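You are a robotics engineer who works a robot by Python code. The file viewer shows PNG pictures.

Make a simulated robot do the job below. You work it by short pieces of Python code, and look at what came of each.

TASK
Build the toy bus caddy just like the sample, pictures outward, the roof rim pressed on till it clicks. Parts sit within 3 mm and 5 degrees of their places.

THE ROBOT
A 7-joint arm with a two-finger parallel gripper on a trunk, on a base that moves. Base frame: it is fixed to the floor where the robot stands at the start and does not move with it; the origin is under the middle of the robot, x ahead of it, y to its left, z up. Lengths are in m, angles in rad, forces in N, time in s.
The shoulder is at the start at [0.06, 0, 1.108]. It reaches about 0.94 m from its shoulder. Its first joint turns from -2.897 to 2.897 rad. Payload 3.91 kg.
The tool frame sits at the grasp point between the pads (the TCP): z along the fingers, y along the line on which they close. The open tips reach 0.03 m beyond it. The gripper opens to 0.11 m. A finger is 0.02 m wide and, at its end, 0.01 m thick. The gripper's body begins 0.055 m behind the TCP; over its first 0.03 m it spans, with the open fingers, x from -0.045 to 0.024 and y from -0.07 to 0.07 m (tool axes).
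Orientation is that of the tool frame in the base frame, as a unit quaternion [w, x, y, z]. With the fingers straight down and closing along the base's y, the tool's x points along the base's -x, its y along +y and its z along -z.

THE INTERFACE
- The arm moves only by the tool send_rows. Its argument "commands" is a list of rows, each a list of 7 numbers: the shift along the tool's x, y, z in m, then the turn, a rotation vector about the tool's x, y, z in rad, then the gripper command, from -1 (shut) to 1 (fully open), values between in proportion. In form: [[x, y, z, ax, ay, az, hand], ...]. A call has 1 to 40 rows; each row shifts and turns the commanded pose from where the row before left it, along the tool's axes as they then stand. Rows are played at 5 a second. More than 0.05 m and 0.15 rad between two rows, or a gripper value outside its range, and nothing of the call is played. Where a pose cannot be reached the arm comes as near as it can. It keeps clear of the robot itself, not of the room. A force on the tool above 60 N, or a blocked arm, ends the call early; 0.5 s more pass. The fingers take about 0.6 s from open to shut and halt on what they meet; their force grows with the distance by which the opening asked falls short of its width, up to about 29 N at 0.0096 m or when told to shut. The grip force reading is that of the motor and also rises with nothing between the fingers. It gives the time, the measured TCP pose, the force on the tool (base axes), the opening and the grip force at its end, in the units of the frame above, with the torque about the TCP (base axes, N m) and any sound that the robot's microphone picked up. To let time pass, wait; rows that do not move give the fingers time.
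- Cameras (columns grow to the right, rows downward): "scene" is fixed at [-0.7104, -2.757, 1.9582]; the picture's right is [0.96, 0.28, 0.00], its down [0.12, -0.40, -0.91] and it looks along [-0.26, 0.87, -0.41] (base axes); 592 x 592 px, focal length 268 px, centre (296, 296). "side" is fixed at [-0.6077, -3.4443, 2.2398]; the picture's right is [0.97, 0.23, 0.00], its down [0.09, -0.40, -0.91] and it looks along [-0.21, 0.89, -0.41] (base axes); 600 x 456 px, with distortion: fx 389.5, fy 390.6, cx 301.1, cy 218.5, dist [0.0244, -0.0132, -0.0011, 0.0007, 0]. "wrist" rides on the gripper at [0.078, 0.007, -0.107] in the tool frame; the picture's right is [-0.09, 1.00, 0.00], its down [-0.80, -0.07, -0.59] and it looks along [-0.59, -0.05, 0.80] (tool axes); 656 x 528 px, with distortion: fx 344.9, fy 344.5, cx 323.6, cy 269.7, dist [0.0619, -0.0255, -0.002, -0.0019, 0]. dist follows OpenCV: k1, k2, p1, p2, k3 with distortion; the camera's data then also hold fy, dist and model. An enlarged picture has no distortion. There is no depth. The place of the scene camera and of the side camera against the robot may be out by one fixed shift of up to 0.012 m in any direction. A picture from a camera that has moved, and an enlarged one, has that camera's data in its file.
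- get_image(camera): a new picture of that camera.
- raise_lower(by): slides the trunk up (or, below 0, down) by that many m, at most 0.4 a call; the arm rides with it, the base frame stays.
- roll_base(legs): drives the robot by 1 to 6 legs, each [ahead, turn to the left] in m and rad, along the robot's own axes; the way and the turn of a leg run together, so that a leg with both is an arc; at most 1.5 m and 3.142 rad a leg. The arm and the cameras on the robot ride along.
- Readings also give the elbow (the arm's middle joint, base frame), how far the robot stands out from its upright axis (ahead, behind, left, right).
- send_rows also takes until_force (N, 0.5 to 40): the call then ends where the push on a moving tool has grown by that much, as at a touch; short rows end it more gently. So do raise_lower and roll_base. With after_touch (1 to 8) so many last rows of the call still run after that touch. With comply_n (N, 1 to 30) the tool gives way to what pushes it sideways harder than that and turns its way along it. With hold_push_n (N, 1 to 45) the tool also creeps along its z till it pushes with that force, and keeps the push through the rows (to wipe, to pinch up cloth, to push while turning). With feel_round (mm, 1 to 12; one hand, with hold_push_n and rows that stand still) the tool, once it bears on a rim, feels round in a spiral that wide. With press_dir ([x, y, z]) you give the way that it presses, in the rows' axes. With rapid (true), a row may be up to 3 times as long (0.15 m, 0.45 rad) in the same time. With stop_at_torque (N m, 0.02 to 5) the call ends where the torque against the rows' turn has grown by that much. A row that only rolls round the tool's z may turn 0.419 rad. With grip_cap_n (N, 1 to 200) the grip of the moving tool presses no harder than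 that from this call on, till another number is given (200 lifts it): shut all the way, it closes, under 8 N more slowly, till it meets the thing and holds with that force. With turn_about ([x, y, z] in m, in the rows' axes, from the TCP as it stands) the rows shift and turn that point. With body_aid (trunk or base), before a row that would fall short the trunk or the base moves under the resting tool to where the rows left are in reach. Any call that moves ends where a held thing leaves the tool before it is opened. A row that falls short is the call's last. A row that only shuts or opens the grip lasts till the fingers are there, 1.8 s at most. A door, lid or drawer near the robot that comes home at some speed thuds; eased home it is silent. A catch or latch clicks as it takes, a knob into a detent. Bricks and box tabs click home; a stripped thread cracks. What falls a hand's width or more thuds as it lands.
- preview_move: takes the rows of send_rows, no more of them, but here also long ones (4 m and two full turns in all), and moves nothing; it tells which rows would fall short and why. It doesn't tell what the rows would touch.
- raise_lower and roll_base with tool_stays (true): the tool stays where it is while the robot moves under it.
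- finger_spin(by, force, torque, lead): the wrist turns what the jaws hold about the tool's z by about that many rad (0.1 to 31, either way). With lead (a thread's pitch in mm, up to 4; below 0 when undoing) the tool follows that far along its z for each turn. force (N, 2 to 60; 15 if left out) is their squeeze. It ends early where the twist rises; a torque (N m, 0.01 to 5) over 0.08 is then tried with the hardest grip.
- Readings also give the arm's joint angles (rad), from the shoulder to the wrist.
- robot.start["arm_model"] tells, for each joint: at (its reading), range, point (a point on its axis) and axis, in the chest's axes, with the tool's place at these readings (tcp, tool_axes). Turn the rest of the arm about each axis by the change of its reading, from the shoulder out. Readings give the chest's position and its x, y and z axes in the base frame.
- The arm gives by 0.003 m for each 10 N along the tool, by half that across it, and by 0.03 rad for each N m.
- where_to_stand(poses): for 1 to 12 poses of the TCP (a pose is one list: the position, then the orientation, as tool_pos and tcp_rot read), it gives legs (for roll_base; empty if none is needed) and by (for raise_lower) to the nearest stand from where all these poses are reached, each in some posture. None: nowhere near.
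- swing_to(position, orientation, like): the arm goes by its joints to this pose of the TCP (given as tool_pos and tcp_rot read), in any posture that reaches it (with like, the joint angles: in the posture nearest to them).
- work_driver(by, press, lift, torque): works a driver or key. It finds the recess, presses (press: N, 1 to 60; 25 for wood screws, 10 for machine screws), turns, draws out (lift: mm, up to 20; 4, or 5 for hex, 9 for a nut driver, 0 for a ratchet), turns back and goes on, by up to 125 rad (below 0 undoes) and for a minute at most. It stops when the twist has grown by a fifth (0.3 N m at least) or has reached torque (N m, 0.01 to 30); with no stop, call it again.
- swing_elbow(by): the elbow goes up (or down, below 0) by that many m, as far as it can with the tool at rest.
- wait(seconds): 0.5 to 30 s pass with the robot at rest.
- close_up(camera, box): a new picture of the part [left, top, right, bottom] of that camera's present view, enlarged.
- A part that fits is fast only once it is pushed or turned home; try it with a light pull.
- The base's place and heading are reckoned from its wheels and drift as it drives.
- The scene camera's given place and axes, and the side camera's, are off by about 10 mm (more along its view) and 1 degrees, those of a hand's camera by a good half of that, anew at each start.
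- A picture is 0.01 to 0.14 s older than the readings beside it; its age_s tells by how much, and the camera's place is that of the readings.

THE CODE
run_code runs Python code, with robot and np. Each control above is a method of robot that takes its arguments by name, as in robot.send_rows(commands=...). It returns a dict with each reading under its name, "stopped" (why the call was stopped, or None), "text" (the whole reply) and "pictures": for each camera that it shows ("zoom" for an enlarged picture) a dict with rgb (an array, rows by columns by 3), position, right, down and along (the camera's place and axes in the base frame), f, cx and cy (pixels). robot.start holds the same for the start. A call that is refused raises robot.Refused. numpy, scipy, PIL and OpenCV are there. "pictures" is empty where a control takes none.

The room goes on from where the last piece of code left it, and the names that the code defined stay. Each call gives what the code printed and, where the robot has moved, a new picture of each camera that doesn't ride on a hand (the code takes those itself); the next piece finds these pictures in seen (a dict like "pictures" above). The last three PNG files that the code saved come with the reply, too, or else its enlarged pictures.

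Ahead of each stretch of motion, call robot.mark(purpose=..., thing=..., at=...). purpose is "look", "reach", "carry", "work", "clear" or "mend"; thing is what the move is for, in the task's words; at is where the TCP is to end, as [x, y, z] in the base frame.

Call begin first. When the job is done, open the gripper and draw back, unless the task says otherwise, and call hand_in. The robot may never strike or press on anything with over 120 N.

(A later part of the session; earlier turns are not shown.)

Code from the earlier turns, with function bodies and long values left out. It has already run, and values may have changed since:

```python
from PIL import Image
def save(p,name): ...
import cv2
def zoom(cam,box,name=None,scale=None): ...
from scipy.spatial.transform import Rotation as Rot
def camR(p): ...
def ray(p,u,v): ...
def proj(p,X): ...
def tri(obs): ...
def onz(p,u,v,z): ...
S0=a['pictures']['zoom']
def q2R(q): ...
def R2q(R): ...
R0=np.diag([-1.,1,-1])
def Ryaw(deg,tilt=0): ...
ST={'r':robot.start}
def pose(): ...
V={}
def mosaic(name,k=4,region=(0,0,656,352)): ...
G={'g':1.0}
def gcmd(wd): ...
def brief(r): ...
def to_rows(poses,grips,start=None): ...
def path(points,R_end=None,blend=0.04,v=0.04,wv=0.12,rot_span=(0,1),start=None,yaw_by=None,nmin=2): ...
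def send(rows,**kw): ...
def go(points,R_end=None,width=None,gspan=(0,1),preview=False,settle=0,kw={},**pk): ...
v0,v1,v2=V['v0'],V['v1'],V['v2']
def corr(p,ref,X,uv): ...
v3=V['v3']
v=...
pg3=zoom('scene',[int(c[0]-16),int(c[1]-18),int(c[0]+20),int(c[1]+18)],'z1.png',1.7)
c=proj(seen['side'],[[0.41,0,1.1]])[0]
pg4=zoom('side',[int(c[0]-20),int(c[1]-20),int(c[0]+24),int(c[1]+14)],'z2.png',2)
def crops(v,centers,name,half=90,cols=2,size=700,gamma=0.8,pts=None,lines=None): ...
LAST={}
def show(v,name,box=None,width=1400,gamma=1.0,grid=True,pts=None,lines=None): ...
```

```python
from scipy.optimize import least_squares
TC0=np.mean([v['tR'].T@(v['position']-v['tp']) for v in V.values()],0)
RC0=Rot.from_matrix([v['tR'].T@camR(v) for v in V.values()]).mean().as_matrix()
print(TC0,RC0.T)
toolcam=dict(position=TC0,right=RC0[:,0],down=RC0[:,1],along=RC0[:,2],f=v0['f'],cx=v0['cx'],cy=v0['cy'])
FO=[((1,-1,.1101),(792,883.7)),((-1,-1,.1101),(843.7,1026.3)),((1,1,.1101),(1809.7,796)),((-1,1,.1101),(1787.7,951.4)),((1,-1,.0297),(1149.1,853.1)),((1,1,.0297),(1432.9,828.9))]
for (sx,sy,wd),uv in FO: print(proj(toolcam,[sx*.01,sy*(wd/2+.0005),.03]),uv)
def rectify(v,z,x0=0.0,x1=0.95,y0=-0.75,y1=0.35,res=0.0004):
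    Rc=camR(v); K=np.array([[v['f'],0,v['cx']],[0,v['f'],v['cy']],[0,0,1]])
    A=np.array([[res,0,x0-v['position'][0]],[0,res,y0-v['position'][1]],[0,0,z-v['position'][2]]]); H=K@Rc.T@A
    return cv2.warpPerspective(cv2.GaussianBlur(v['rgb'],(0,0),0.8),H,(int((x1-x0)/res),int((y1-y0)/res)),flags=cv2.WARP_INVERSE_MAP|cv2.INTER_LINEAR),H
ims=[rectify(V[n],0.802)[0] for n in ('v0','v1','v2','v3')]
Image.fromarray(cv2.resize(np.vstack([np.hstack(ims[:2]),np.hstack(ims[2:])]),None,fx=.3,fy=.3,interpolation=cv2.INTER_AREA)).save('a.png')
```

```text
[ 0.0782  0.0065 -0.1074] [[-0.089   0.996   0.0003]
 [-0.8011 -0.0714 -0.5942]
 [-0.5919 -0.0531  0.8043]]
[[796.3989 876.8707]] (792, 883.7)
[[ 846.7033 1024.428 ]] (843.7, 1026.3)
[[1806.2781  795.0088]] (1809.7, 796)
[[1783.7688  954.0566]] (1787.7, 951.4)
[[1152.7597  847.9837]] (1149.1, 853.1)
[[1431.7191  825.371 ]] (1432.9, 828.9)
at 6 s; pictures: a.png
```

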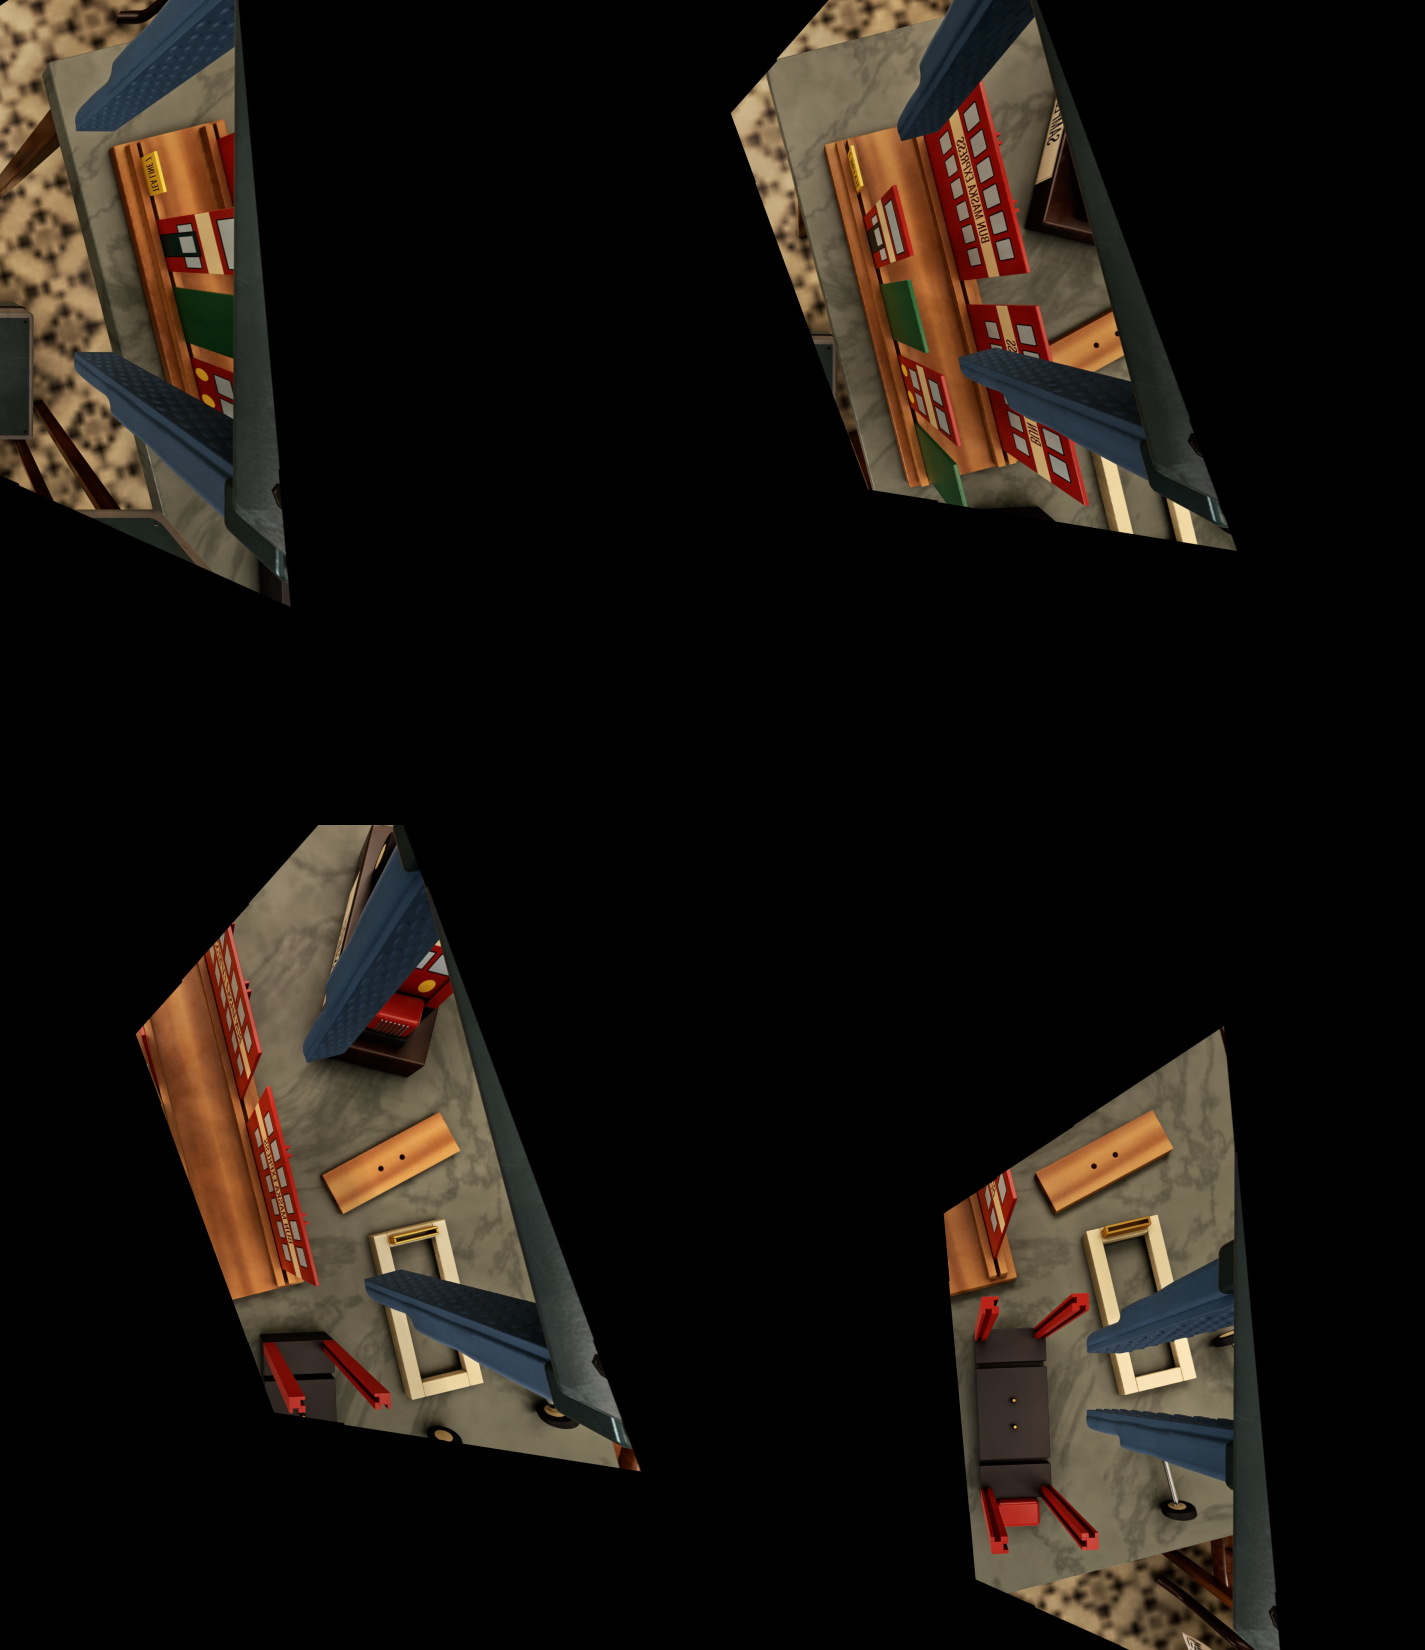

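```python
P={}; PR={}; OBS={}
def par(n,val,sig=None):
    P[n]=float(val)
    if sig: PR[n]=(float(val),sig)
AX=('x','y','z','rx','ry','rz')
for k in AX: par('he_'+k,0,0.004 if len(k)==1 else 0.008)
par('he_f',0,0.002)
def rv2R(r): return cv2.Rodrigues(np.array(r,float))[0]
def addview(n):
    v=V[n]; Rt=Rot.from_matrix(camR(v)@RC0.T).as_matrix(); pt=v['position']-Rt@TC0
    v['cp'],v['cR']=pt,Rt
    v['p0']=(pt+v['tp'])/2; v['R0']=Rot.from_matrix([Rt,v['tR']]).mean().as_matrix()
    for k in AX: par(n+'_'+k,0,0.0004 if len(k)==1 else 0.0015)
def vtool(n,P=P):
    v=V[n]; return v['p0']+[P[n+'_x'],P[n+'_y'],P[n+'_z']], rv2R([P[n+'_rx'],P[n+'_ry'],P[n+'_rz']])@v['R0']
def vcam(n,P=P,intool=False):
    v=V[n]; p,R=(np.zeros(3),np.eye(3)) if intool else vtool(n,P)
    Rc=R@rv2R([P['he_rx'],P['he_ry'],P['he_rz']])@RC0
    return dict(rgb=v['rgb'],position=p+R@(TC0+[P['he_x'],P['he_y'],P['he_z']]),right=Rc[:,0],down=Rc[:,1],along=Rc[:,2],f=v['f']*(1+P['he_f']),cx=v['cx'],cy=v['cy'])
def resid(o,Q):
    cam=vcam(o['view'],Q,o.get('intool',False)); X=o['fn'](Q)
    if o['kind']=='pt': return ((proj(cam,X)-o['uv'])/o['sig']).ravel()
    uv=proj(cam,X.reshape(-1,3)).reshape(-1,2,2)[o['idx']]; d=uv[:,1]-uv[:,0]; d/=np.linalg.norm(d,axis=1)[:,None]; e=o['uv']-uv[:,0]
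    return (d[:,0]*e[:,1]-d[:,1]*e[:,0])/o['sig']
def solve(free,obs=None,verbose=True,cov=True):
    names=[n for n in P if any(n==f or (f.endswith('_') and n.startswith(f)) for f in free)]
    ob={k:OBS[k] for k in (obs if obs is not None else OBS)}
    pri=[n for n in names if n in PR]
    def fun(x):
        Q=dict(P); Q.update(zip(names,x*1e-3))
        r=np.concatenate([resid(o,Q) for o in ob.values()]); r=np.sign(r)*np.sqrt(4*np.log1p(r*r/4))
        return np.r_[r,[(Q[n]-PR[n][0])/PR[n][1] for n in pri]]
    def fun0(x):
        Q=dict(P); Q.update(zip(names,x*1e-3))
        return np.r_[np.concatenate([resid(o,Q) for o in ob.values()]),[(Q[n]-PR[n][0])/PR[n][1] for n in pri]]
    x0=np.array([P[n] for n in names])*1e3
    if np.median(np.abs(fun0(x0)))>2: x0=least_squares(fun0,x0,max_nfev=10).x
    s=least_squares(fun,x0,max_nfev=20,xtol=1e-7,ftol=1e-5); P.update(zip(names,s.x*1e-3))
    sd=np.sqrt(np.diag(np.linalg.pinv(s.jac.T@s.jac))); SD.update(zip(names,sd*1e-3))
    if verbose: print('rms px',{k:round(float(np.sqrt(np.mean((resid(o,P)*o['sig'])**2))),2) for k,o in ob.items()})
SD={}
def pp(*pre): 
    for f in pre: print('  '.join(f"{n}={P[n]*1e3:.2f}({SD.get(n,0)*1e3:.2f})" for n in P if n.startswith(f)))
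def addpts(key,view,fn,uv,sig=1.0,intool=False): OBS[key]=dict(kind='pt',view=view,fn=fn,uv=np.array(uv,float),sig=sig,intool=intool)
for n in V: addview(n)
for n,val in dict(La=.1,Lb=.043,c=.011,d=.004,s1=.003,s2=.008,e1=.003,e2=.008,zt=.935,zc=.825,g1=.055,g2=.062,pa=.016,pz=.833).items(): par('cd_'+n,val)
par('z0',.802); par('ch_x',.39); par('ch_y',.025); par('ch_t',np.radians(88.5))
def Rz(t): c,s=np.cos(t),np.sin(t); return np.array([[c,-s,0],[s,c,0],[0,0,1.]])
def chw(L,Q=P,pre='ch'): return np.array(L,float)@Rz(Q[pre+'_t']).T+[Q[pre+'_x'],Q[pre+'_y'],0]
def chl(X,Q=P,pre='ch'): return (np.array(X,float)-[Q[pre+'_x'],Q[pre+'_y'],0])@Rz(Q[pre+'_t'])
def post8(Q,sa,sb):
    La,Lb,c,d,s1,s2,e1,e2,zt=[Q['cd_'+k] for k in 'La Lb c d s1 s2 e1 e2 zt'.split()]
    return np.array([[sa*(La-u),sb*(Lb-w_),zt] for u,w_ in [(0,0),(c+d,0),(c+d,s1),(c+d,s2),(c+d,c+d),(e2,c+d),(e1,c+d),(0,c+d)]])
def cr(pts,org,half=90): return [(org[0]+(x%700)*half/350,org[1]+(y%700)*half/350) for x,y in pts]
PR['cd_d']=(.004,.0003)
uv=cr([(77,160),(490,141),(507,240),(548,410),(590,598),(425,606),(277,615),(197,620)],(680,240))+cr([(1360,103),(920,131),(888,238),(832,419),(772,617),(950,608),(1106,601),(1193,597)],(2190,160))+cr([(232,1220),(555,1205),(541,1147),(516,1037),(487,908),(347,914),(222,920),(158,922)],(800,750))+cr([(1160,1200),(820,1215),(838,1152),(876,1037),(917,903),(1062,896),(1194,888),(1264,885)],(2020,700))
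addpts('v3posts','v3',lambda Q:chw(np.vstack([post8(Q,-1,1),post8(Q,1,1),post8(Q,-1,-1),post8(Q,1,-1)]),Q),uv)
uv=cr([(201,166),(621,27),(609,115),(576,268),(544,444),(373,499),(224,545),(142,573)],(2410,140))+cr([(856,560),(1187,469),(1194,415),(1216,311),(1235,186),(1090,226),(963,262),(893,283)],(2340,590))
addpts('v2posts','v2',lambda Q:chw(np.vstack([post8(Q,-1,1),post8(Q,-1,-1)]),Q),uv)
addpts('v2base','v2',lambda Q:chw([[-Q['cd_La'],sb*Q['cd_Lb'],z] for sb in (1,-1) for z in (Q['cd_zc'],Q['z0'])],Q),cr([(290,993),(79,971)],(2040,70))+cr([(951,1215),(771,1092)],(2040,430)))
s=2624/1700
addpts('v3top','v3',lambda Q:chw([[a_,sb*Q['cd_Lb'],Q['cd_zc']] for sb in (1,-1) for a_ in (-Q['cd_g2'],-Q['cd_g1'],Q['cd_g1'],Q['cd_g2'])]+[[-Q['cd_pa'],0,Q['cd_pz']],[Q['cd_pa'],0,Q['cd_pz']]],Q),np.array([(717,127),(744,126),(1130,103),(1157,101),(749,422),(772,420),(1094,405),(1117,404),(884.5,286),(987.5,281)])*s,2)
par('fi_d',.0005,.0005); par('fi_w',.01,.0005); par('fi_z',.03,.0005)
addpts('fing','v0',lambda Q:np.array([[sx*Q['fi_w'],sy*(wd/2+Q['fi_d']),Q['fi_z']] for (sx,sy,wd),_ in FO]),[u for _,u in FO],1.5,True)
solve(['he_','v2_','v3_','cd_','ch_','z0','fi_']); pp('he','v2','v3','cd','ch','z0','fi')
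c2,c3,c1=vcam('v2'),vcam('v3'),vcam('v1')
for a_,b_ in [((835,508),(97,444)),((965,526),(261,499)),((893,814),(245,799)),((791,803),(118,766)),((873,653),(181,617)),((863,706),(182,673))]: print(tri([(c2,a_[0]*s,a_[1]*s),(c3,b_[0]*s,b_[1]*s)]))
crops(v3,[(1860,1150),(1440,430),(v2,2530,880),(v2,2400,1250)],'a.png',half=100,gamma=.6)
```

```text
rms px {'v3posts': 0.36, 'v2posts': 0.41, 'v2base': 0.83, 'v3top': 0.79, 'fing': 0.34}
he_x=0.50(0.34)  he_y=1.15(0.29)  he_z=1.18(0.71)  he_rx=3.51(1.48)  he_ry=-5.44(1.31)  he_rz=7.02(1.45)  he_f=-0.12(1.31)
v2_x=0.02(0.35)  v2_y=0.02(0.40)  v2_z=0.16(0.34)  v2_rx=-0.51(1.29)  v2_ry=-0.16(1.21)  v2_rz=-0.49(1.14)
v3_x=-0.02(0.35)  v3_y=-0.02(0.40)  v3_z=-0.16(0.34)  v3_rx=0.06(1.26)  v3_ry=0.14(1.20)  v3_rz=0.43(1.18)
cd_La=105.23(0.29)  cd_Lb=44.02(0.12)  cd_c=9.88(0.30)  cd_d=4.00(0.30)  cd_s1=2.86(0.06)  cd_s2=7.99(0.07)  cd_e1=2.81(0.07)  cd_e2=8.00(0.07)  cd_zt=929.95(0.98)  cd_zc=824.18(1.29)  cd_g1=56.17(0.27)  cd_g2=64.10(0.29)  cd_pa=16.07(0.30)  cd_pz=833.13(1.74)
ch_x=397.60(0.53)  ch_y=31.78(0.46)  ch_t=1525.09(1.70)
z0=798.82(1.43)
fi_d=0.71(0.16)  fi_w=9.73(0.09)  fi_z=29.98(0.50)
(array([ 0.4294, -0.284 ,  0.8065]), [0.0004, 0.0004])
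(array([ 0.4573, -0.2333,  0.8059]), [0.0001, 0.0001])
(array([ 0.6108, -0.3183,  0.8065]), [0.0003, 0.0003])
(array([ 0.583 , -0.368 ,  0.8074]), [0.0, 0.0])
(array([ 0.5059, -0.2933,  0.8065]), [0.0001, 0.0001])
(array([ 0.5342, -0.3086,  0.8066]), [0.0003, 0.0003])
at 6 s; pictures: a.png
```

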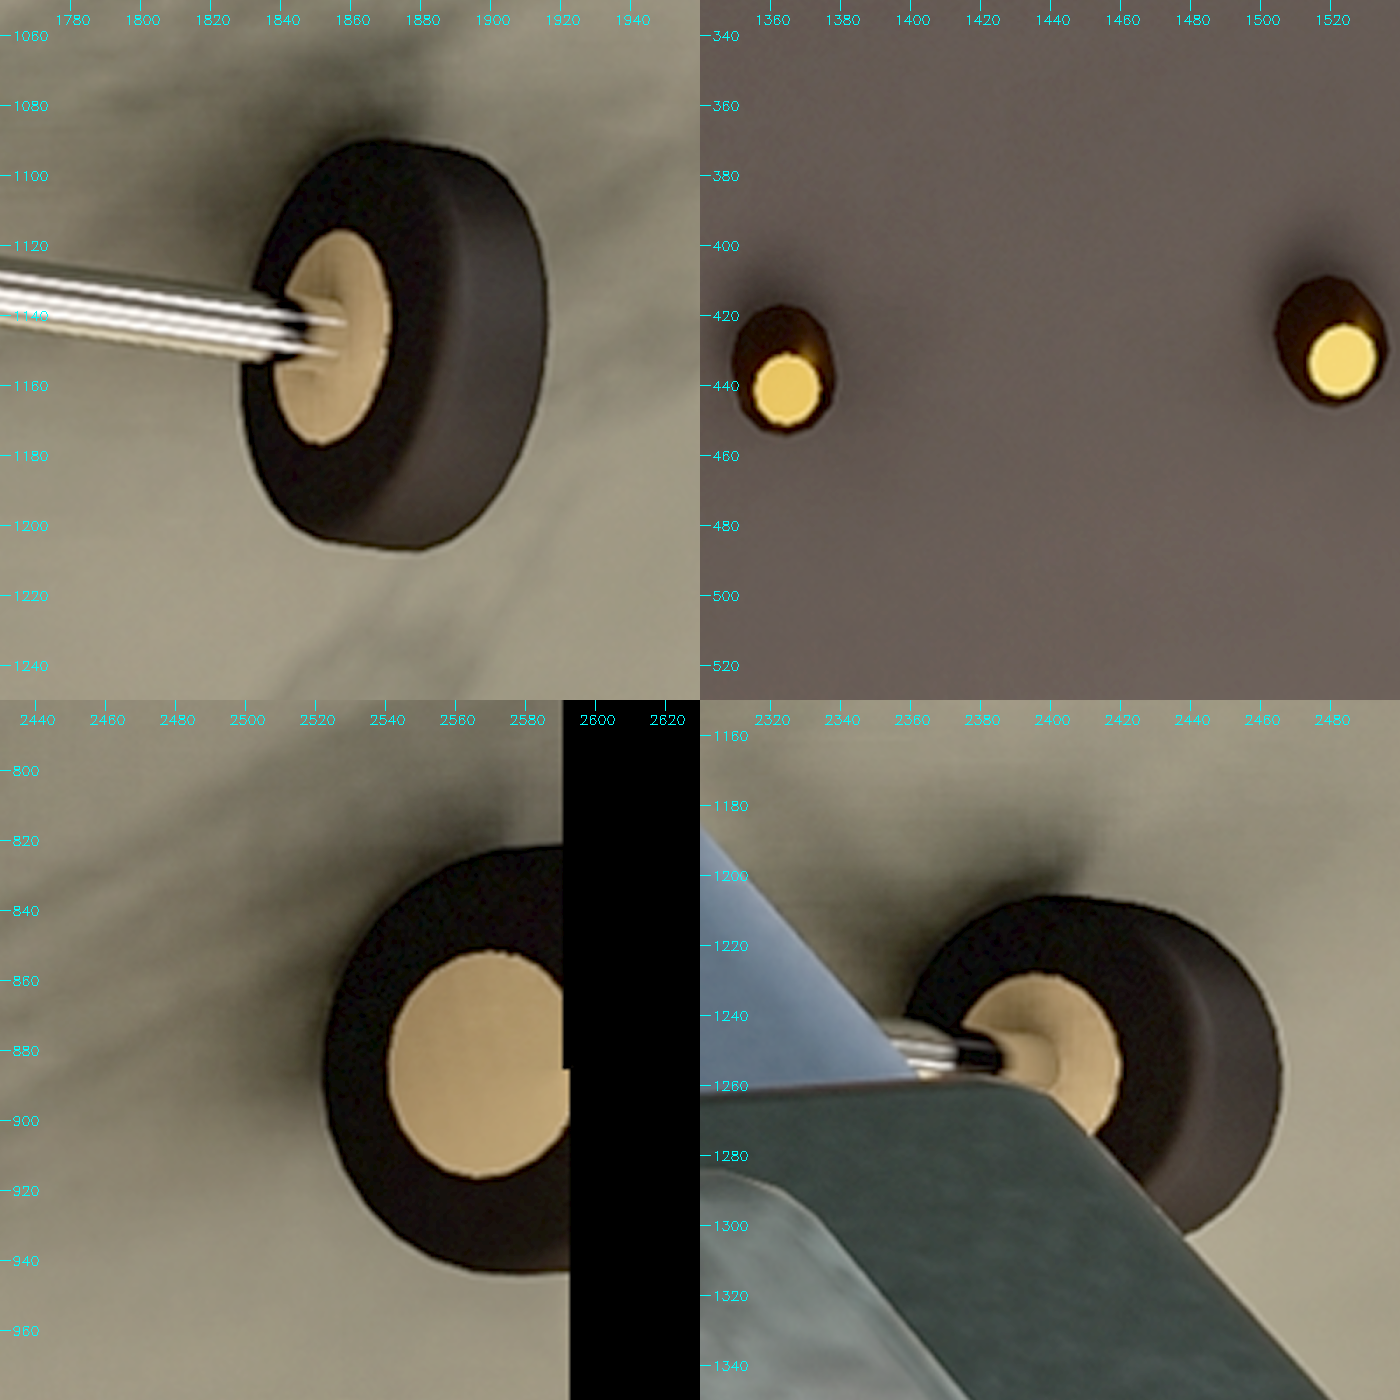

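```python
def onplane(p,u,v,n,d0):
    o,d=ray(p,u,v); n=np.array(n,float); return o+d*(d0-o@n)/(d@n)
tp,tR=vtool('v3')
tipX=tp+tR@[0,-0.0149-0.007,0.03]
q=corr(pg4,pg4,tipX,(591/2,799/2)); q3=corr(pg3,pg3,tipX,(455/1.7,847/1.7))
for uv in [(600,582),(755,588),(768,528),(607,515)]: print('rail',onplane(q,uv[0]/2,uv[1]/2,[0,1,0],tp[1]-0.055)-tp)
for uv in [(494,641),(652,657)]: print('rail s',onplane(q3,uv[0]/1.7,uv[1]/1.7,[0,1,0],tp[1]-0.055)-tp)
for xx in (.04,.045):
  for uv in [(801,537),(824,432)]: print('box',onplane(q,uv[0]/2,uv[1]/2,[1,0,0],tp[0]+xx)-tp)
  for uv in [(688,610),(722,516)]: print('box s',onplane(q3,uv[0]/1.7,uv[1]/1.7,[1,0,0],tp[0]+xx)-tp)
ct=vcam('v3',P,True); print('rail end',onplane(ct,1508*s,836*s,[0,0,1],-0.055))
for zz in (.816,.817):
    A=onz(c3,1854.5,1146,zz); B=onz(c2,2569,884,zz); print(A,B,np.linalg.norm(A-B),np.degrees(np.arctan2(*(A-B)[1::-1])),onz(c2,2395,1255,zz))
n_=(A-B)/np.linalg.norm(A-B)
print([np.linalg.norm(onplane(c3,*uv,n_,A@n_)-A) for uv in [(1862,1090),(1828.5,1160),(1893,1140),(1850,1204)]])
print(onz(c3,1760,1135.5,.816))
```

```text
rail [-0.0216 -0.055   0.054 ]
rail [ 0.0227 -0.055   0.0556]
rail [ 0.0223 -0.055   0.0755]
rail [-0.0239 -0.055   0.0761]
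rail s [-0.0219 -0.055   0.0548]
rail s [ 0.0235 -0.055   0.0542]
box [ 0.04   -0.0299  0.0649]
box [ 0.04   -0.0281  0.0991]
box s [ 0.04   -0.029   0.0632]
box s [ 0.04   -0.0302  0.0969]
box [ 0.045  -0.0137  0.0595]
box [ 0.045  -0.012   0.0939]
box s [ 0.045  -0.0173  0.0595]
box s [ 0.045  -0.0184  0.0933]
rail end [ 0.0219  0.0561 -0.055 ]
[0.6092 0.1491 0.816 ] [0.5825 0.0505 0.816 ] 0.10214506288291285 74.83880303060816 [0.7261 0.0173 0.816 ]
[0.6083 0.1486 0.817 ] [0.5816 0.0497 0.817 ] 0.10247266855643009 74.8867306594574 [0.7248 0.0166 0.817 ]
[np.float64(0.016832372073100593), np.float64(0.015477207567823415), np.float64(0.021108969547022176), np.float64(0.017342867815250722)]
[0.6025 0.1206 0.816 ]
at 6 s; pictures: none, as the robot has not moved
```

```python
def ypr(R): return Rot.from_matrix(R@R0.T).as_euler('ZYX',degrees=True)
pc,Rc=np.array([-0.0017,-0.4170,1.0552]),R0.copy()
for n,n2,(pt,Rt) in [('v0','v1',([0.19,-0.38,1.06],Ryaw(-15))),('v1','v2',([0.35,-0.25,1.06],Ryaw(-15))),('v2','v3',([0.41,0,1.03],Ryaw(0)))]:
    v=V[n]; pc=pc+Rc@v['tR'].T@(np.array(pt)-v['tp']); Rc=Rc@v['tR'].T@Rt; v=V[n2]
    print(n2,'cam',(v['cp']-pc)*1e3,ypr(v['cR'])-ypr(Rc),'read',(v['tp']-pc)*1e3,ypr(v['tR'])-ypr(Rc))
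CH={'p':pc,'R':Rc}
def send(rows,**kw):
    r=robot.send_rows(commands=rows,**kw); ST['r']=r; ST['est']=None; G['g']=rows[-1][6]; brief(r)
    for row in rows: CH['p']=CH['p']+CH['R']@row[:3]; CH['R']=CH['R']@rv2R(row[3:6])
    return r
def snap(n,**k):
    v=mosaic(n,**k); addview(n); v['chp'],v['chR']=CH['p'].copy(),CH['R'].copy(); v['r']={k:x for k,x in ST['r'].items() if k!='pictures'}
    print(n,'vs chain: cam',(v['cp']-CH['p'])*1e3,ypr(v['cR'])-ypr(CH['R']),'read',(v['tp']-CH['p'])*1e3,ypr(v['tR'])-ypr(CH['R']))
    return v
robot.mark(purpose='reach',thing='first axle with wheels',at=[0.597,0.105,0.842])
r=go([[0.55,0.078,1.02],[0.597,0.105,0.90]],Ryaw(74.85),blend=0.08,start=vtool('v3'),rot_span=(0,0.9))
v=snap('v4'); show(v,'a.png',width=1700,gamma=0.8)
```

```text
v1 cam [ 0.5752 -0.1358 -1.0372] [-0.0037 -0.1922 -0.1027] read [ 0.      0.6105 -0.6746] [ 0.068  -0.1432 -0.0958]
v2 cam [-0.3362 -0.5098  0.2421] [ 0.0253  0.1661 -0.0567] read [-0.8533 -0.7992  0.6514] [0.0078 0.114  0.1016]
v3 cam [-0.4469  0.1434 -0.1675] [0.0741 0.1567 0.1955] read [ 0.2681  0.179  -0.0764] [0.0073 0.1983 0.1277]
t 8.8 pos [0.5968, 0.1038, 0.9008] ypr [74.89  0.23 -0.11] F [0.4, -0.2, 0.1] T [0.0, 0.01, 0.01] w 0.0297 gf 0.0 stop None {"joints allow a turn about the tool's z of": [4.887, -2.618]}
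v4 vs chain: cam [-0.9814  0.0371  0.4991] [0.2681 0.0703 0.0892] read [-0.8446 -0.4735  0.2145] [0.1009 0.1195 0.1103]
at 9 s; pictures: scene, side, a.png
```

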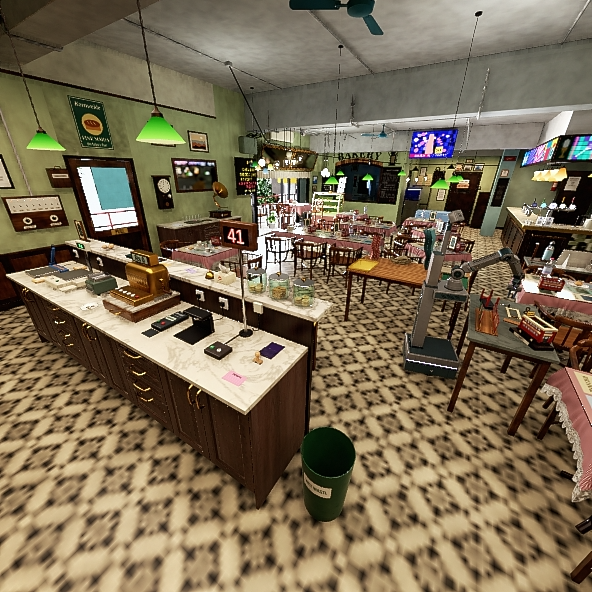

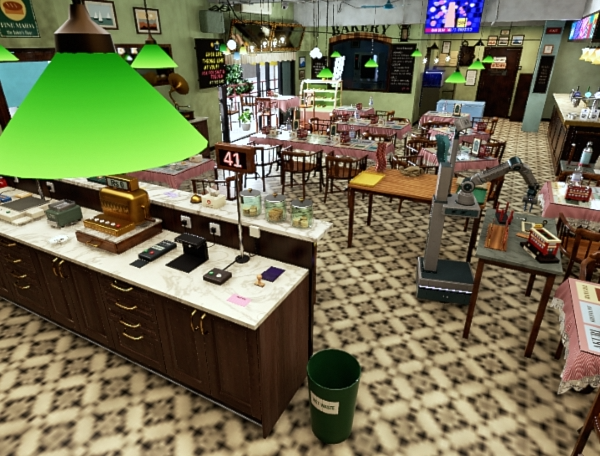

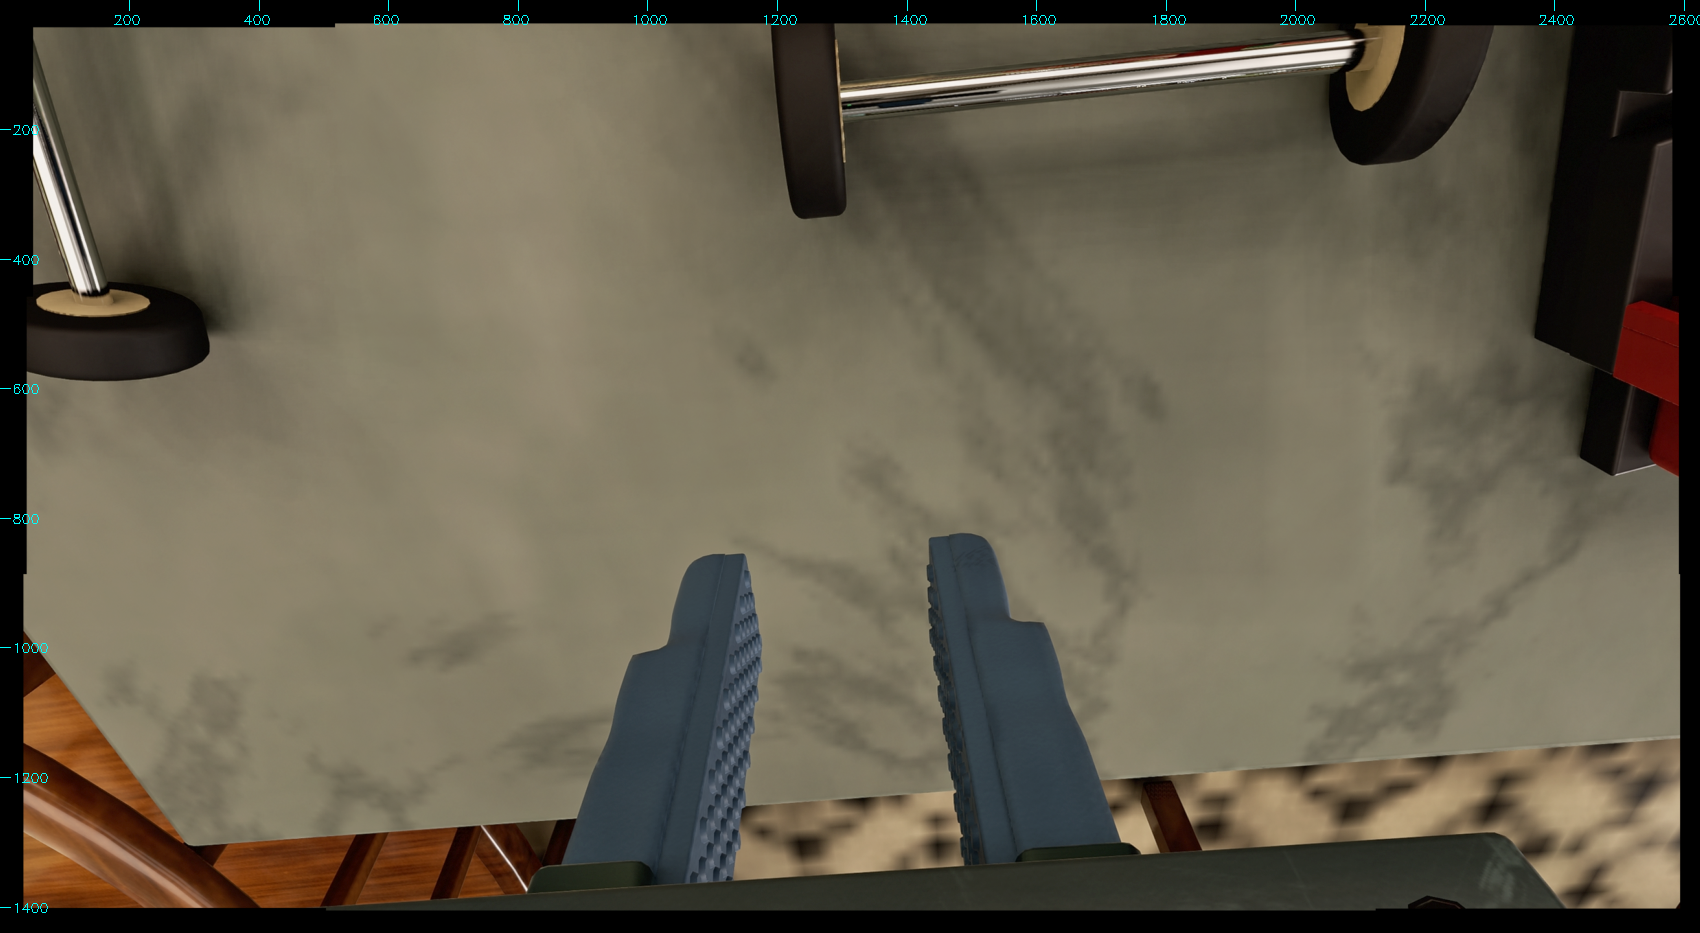

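```python
print(r['text'])
S1=zoom('scene',[465,275,565,375],'z1.png',1.7); D1=zoom('side',[470,190,570,290],'z2.png',2)
c4=vcam('v4'); print(onz(c4,841*s,102*s,.816),onz(c4,1370*s,48*s,.816),onz(c4,93*s,301*s,.816))
print(proj(c4,chw([[P['cd_La'],-P['cd_Lb'],P['z0']]]))/s)
d=np.abs(S1['rgb'].astype(float)-S0['rgb']).max(2); Image.fromarray(np.clip(d*3,0,255).astype(np.uint8)).resize((1000,1000)).save('d.png')
```

```text
t: 8.8
tool_pos: [0.5968, 0.1038, 0.9008]
tcp_rot: [-0.001, -0.608, 0.794, -0.002]
contact_force: [0.4, -0.2, 0.1]
torque: [0.0, 0.01, 0.01]
grip_width: 0.0297
gripper_force: 0.0
joint angles: [0.225, 0.88, 0.606, 1.667, -0.658, 0.808, -0.628]
elbow: [0.368, -0.0511, 1.3259]
joints allow a turn about the tool's z of: [4.887, -2.618]
trunk travel left (down, up): [-0.553, 0.057]
robot x, y, heading: [-0.0015, -0.0015, 0.001]
stands out: [0.658, 0.25, 0.258, 0.258]
chest position: [-0.0, -0.0003, 1.1078]
chest axes: [[1.0, 0.0, 0.0], [0.0, 1.0, 0.0], [0.0, 0.0, 1.0]]
[0.5728 0.0391 0.816 ] [0.4846 0.0639 0.816 ] [0.7256 0.0176 0.816 ]
[[1522.009   341.3574]]
at 9 s; pictures: z1.png, z2.png, d.png
```

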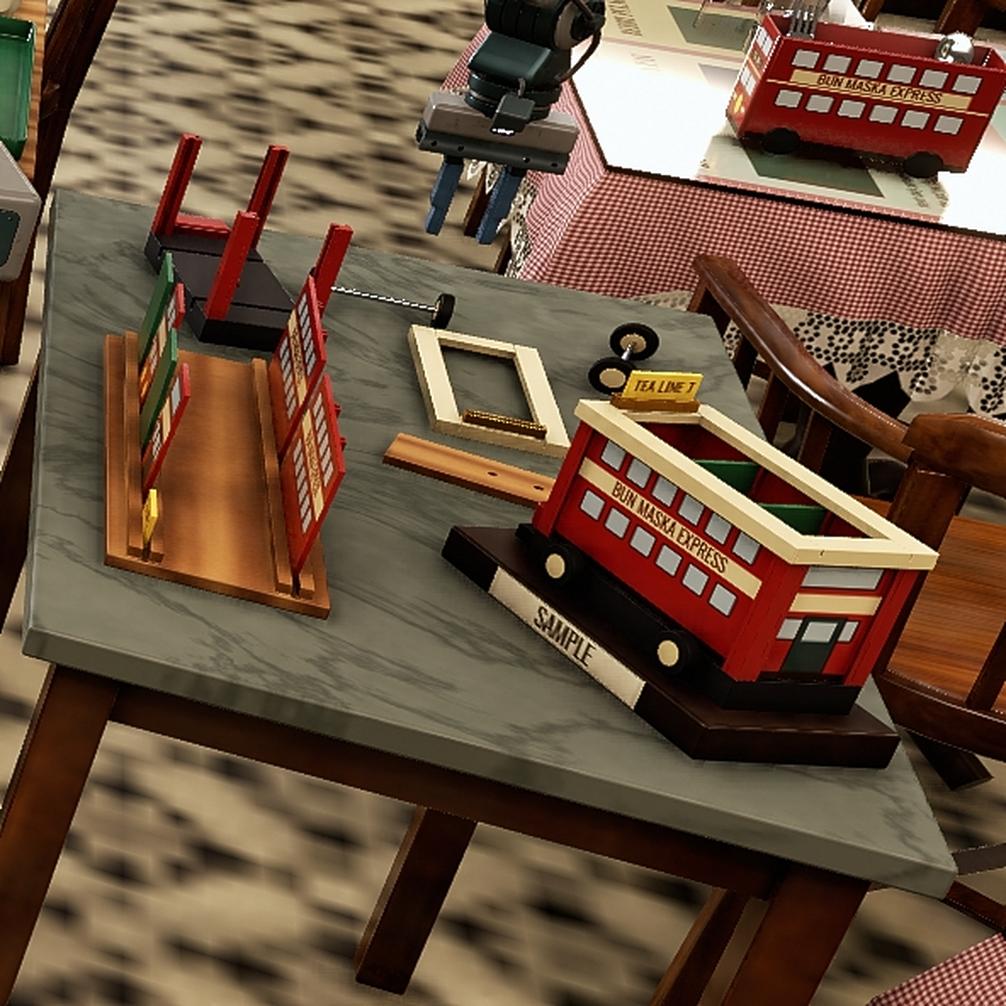

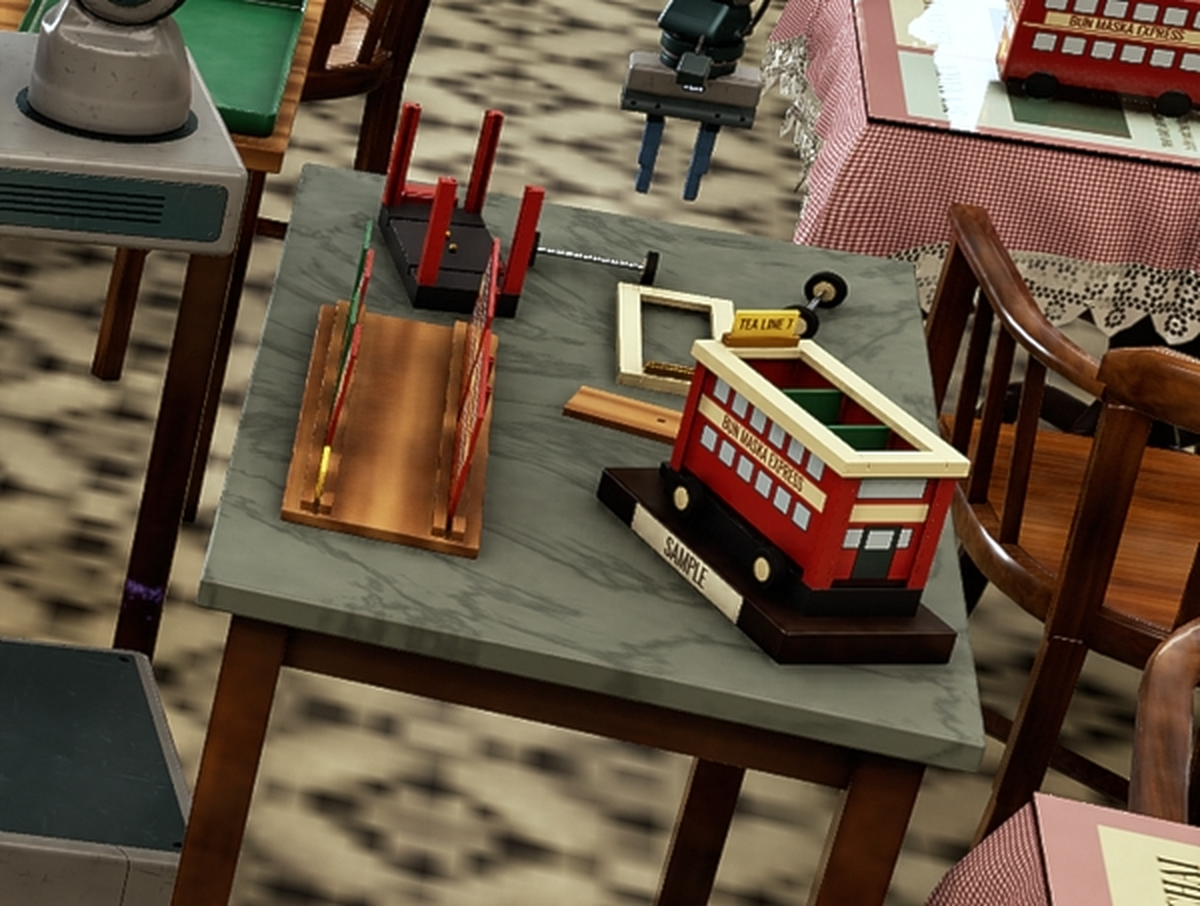

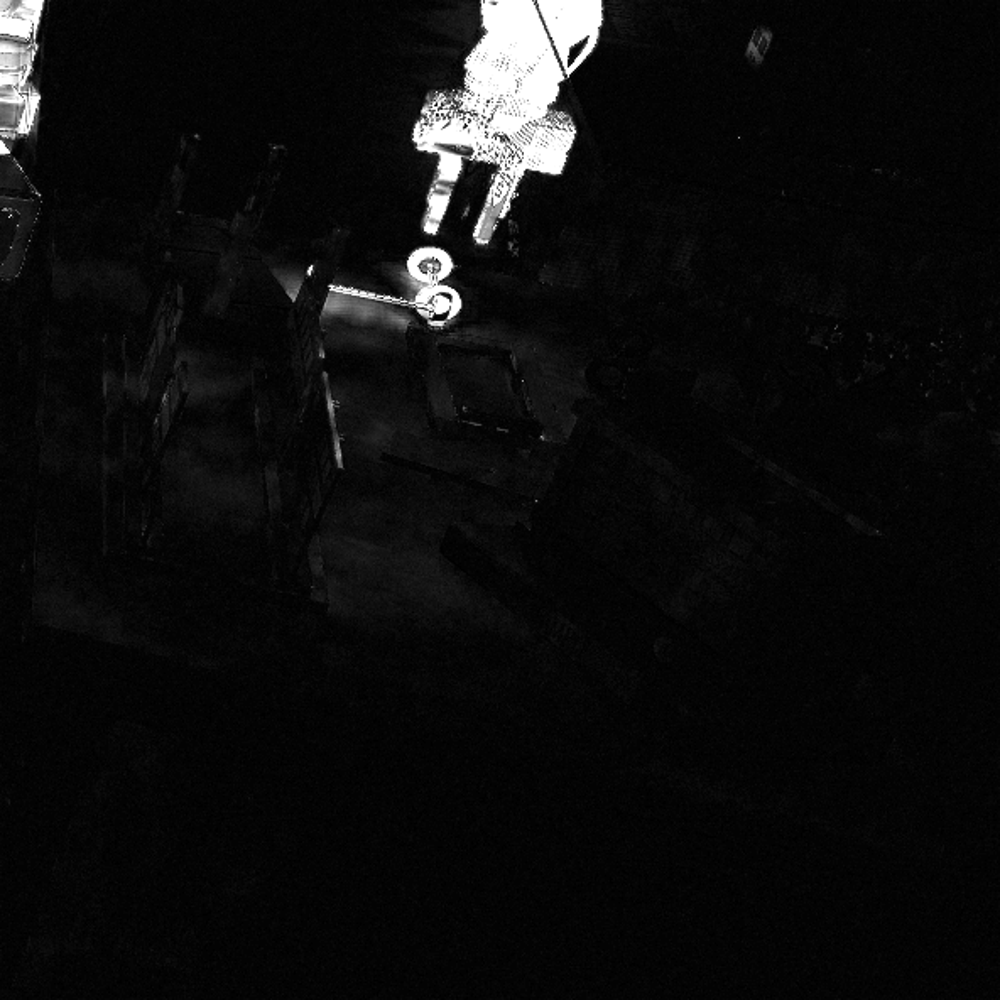

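```python
def box_edges(lo,hi):
    c=lambda i,j,k:[(lo,hi)[i][0],(lo,hi)[j][1],(lo,hi)[k][2]]
    return [[c(0,j,k),c(1,j,k)] for j in (0,1) for k in (0,1)]+[[c(i,0,k),c(i,1,k)] for i in (0,1) for k in (0,1)]+[[c(i,j,0),c(i,j,1)] for i in (0,1) for j in (0,1)]
def nb(a,b): return (np.minimum(a,b),np.maximum(a,b))
def ch_boxes(Q=P):
    La,Lb,c,d,s1,s2,e1,e2,zt,zc,g1,g2=[Q['cd_'+k] for k in 'La Lb c d s1 s2 e1 e2 zt zc g1 g2'.split()]; B=[]
    for sa in (1,-1):
        for sb in (1,-1):
            for u0,u1,w0,w1 in [(0,c,0,c),(0,c+d,0,s1),(e2,c+d,s2,c+d),(0,e1,0,c+d)]: B.append(nb([sa*(La-u0),sb*(Lb-w0),zc-.002],[sa*(La-u1),sb*(Lb-w1),zt]))
    B+=[nb([-La,-Lb,Q['z0']],[La,Lb,zc]),nb([La,-.03,Q['z0']],[La+.023,.03,zc+.026])]
    return B
def ch_edges(Q=P):
    La,Lb,c,d,s1,s2,e1,e2,zt,zc,g1,g2=[Q['cd_'+k] for k in 'La Lb c d s1 s2 e1 e2 zt zc g1 g2'.split()]; E=[]
    o=[(0,0),(c+d,0),(c+d,s1),(c,s1),(c,s2),(c+d,s2),(c+d,c+d),(e2,c+d),(e2,c),(e1,c),(e1,c+d),(0,c+d)]
    for sa in (1,-1):
        for sb in (1,-1):
            pts=[(sa*(La-u),sb*(Lb-w_)) for u,w_ in o]
            E+=[[[*pts[i],zt],[*pts[(i+1)%12],zt]] for i in range(12)]
            E+=[[[*pts[i],zt],[*pts[i],zc]] for i in (0,1,6,11)]
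    for sb in (1,-1):
        E+=[[[a0,sb*Lb,zc],[a1,sb*Lb,zc]] for a0,a1 in [(-La+c+d,-g2),(-g1,g1),(g2,La-c-d)]]
    E+=[[[a0,-Lb,zc],[a0,Lb,zc]] for a0 in (-g2,-g1,g1,g2)]+[[[-La,-Lb+c+d,zc],[-La,Lb-c-d,zc]]]
    return np.array(E)
def grip_boxes(wd):
    B=[nb([-.05,-.075,-.053],[.026,.075,-.1])]
    for sy in (1,-1): B+=[nb([-.0112,sy*(wd/2-.0006),.031],[.0112,sy*(wd/2+.012),-.056]),nb([-.012,sy*(wd/2-.0006),.009],[.012,sy*(wd/2+.018),-.056])]
    return B
EXTRA=[]
def occluders(n,held=()):
    tp,tR=vtool(n)
    return [(np.array([P['ch_x'],P['ch_y'],0]),Rz(P['ch_t']),ch_boxes()),(tp,tR,grip_boxes(V[n]['grip']))]+[f() for f in EXTRA]+list(held)
def visible(X,o,occ,shr=.00025):
    vis=np.ones(len(X),bool)
    for p,R,B in occ:
        a=(X-p)@R; d=(o-p)@R-a; d=np.where(np.abs(d)<1e-12,1e-12,d)
        for lo,hi in B:
            t1,t2=(lo+shr-a)/d,(hi-shr-a)/d; tn=np.minimum(t1,t2).max(1); tf=np.maximum(t1,t2).min(1)
            vis&=~((tn<tf)&(tf>0)&(tn<1))
    return vis
from scipy.ndimage import gaussian_filter1d
def addedges(key,n,fn,rad=6,step=12,occ=None,sig=1.5,intool=False,thr=5,maxn=10):
    cam=vcam(n,P,intool); E=fn(P); v=V[n]
    if occ is None: occ=occluders(n)
    if 'fl' not in v: v['fl']=(255*(v['rgb']/255.)**0.7).astype(np.float32)
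    img=v['fl']; H,W=img.shape[:2]; idx=[];uvs=[]; tp,tR=vtool(n); o=vcam(n)['position']
    for i,(A,B) in enumerate(E):
        if min((A-cam['position'])@cam['along'],(B-cam['position'])@cam['along'])<.02: continue
        ab=proj(cam,[A,B]); Lp=np.linalg.norm(ab[1]-ab[0])
        if Lp<12: continue
        m=max(1,int((Lp-6)/step)); X=A+np.outer((np.arange(m)+.5)/m*(1-6/Lp)+3/Lp,B-A); uv=proj(cam,X)
        ok=(uv[:,0]>65)&(uv[:,0]<W-55)&(uv[:,1]>52)&(uv[:,1]<H-50)&visible(X@tR.T+tp if intool else X,o,occ)
        uv=uv[ok]
        if len(uv)>maxn: uv=uv[np.round(np.linspace(0,len(uv)-1,maxn)).astype(int)]
        t=(ab[1]-ab[0])/Lp; nn=np.array([-t[1],t[0]]); ks=np.arange(-rad-4,rad+4.01,.25)
        for c_ in uv:
            Gd=(c_+ks[:,None,None]*nn+np.arange(-4,4.1,1)[None,:,None]*t).astype(np.float32)
            pr=cv2.remap(img,Gd[...,0],Gd[...,1],cv2.INTER_LINEAR).mean(1)
            if pr.sum(1).min()==0: continue
            g=np.linalg.norm(gaussian_filter1d(pr,4,axis=0,order=1,mode='nearest'),axis=1)*4
            pk=[j for j in range(1,len(ks)-1) if abs(ks[j])<=rad and g[j]>=g[j-1] and g[j]>g[j+1] and g[j]>thr]
            if not pk: continue
            j=max(pk,key=lambda j:g[j]*(1-.5*(ks[j]/rad)**2)); dk=.25*.5*(g[j-1]-g[j+1])/(g[j-1]-2*g[j]+g[j+1])
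            idx.append(i); uvs.append(c_+(ks[j]+dk)*nn)
    if idx: OBS[key]=dict(kind='edge',view=n,fn=fn,idx=np.array(idx),uv=np.array(uvs),sig=sig,intool=intool)
    return len(idx)
chE=lambda Q:chw(ch_edges(Q),Q)
for n in ('v2','v3','v4'): print(addedges(n+'ch',n,chE,rad=4 if n!='v4' else 22))
c4=vcam('v4')
crops(v,[(2470,520),(2470,200),(1310,160),(2110,100)],'a.png',half=130,pts=OBS['v4ch']['uv'],lines=[proj(c4,e) for e in chE(P)])
A,B=onz(c4,841*s,102*s,.816),onz(c4,1370*s,48*s,.816); M=(A+B)/2; yw=np.degrees(np.arctan2(*(A-B)[1::-1])); print(M,yw)
robot.mark(purpose='reach',thing='first axle with wheels',at=[M[0],M[1],0.842])
r=go([[M[0],M[1],0.885]],Ryaw(yw),start=vtool('v4'))
v=snap('v5'); show(v,'b.png',width=1700,gamma=0.8)
```

```text
173
356
24
[0.5287 0.0515 0.816 ] -15.663672291817745
t 12.4 pos [0.5291, 0.0524, 0.8858] ypr [-15.98  -0.21   0.15] F [0.3, -0.4, -0.3] T [-0.03, -0.02, -0.04] w 0.0297 gf 0.0 stop None {"joints allow a turn about the tool's z of": [3.491, -4.363]}
v5 vs chain: cam [-0.8516  0.6716  0.7174] [-0.1181 -0.0886  0.0458] read [-0.3841  0.4316  1.3607] [-0.1369 -0.1124  0.0494]
at 12 s; pictures: scene, side, a.png, b.png
```

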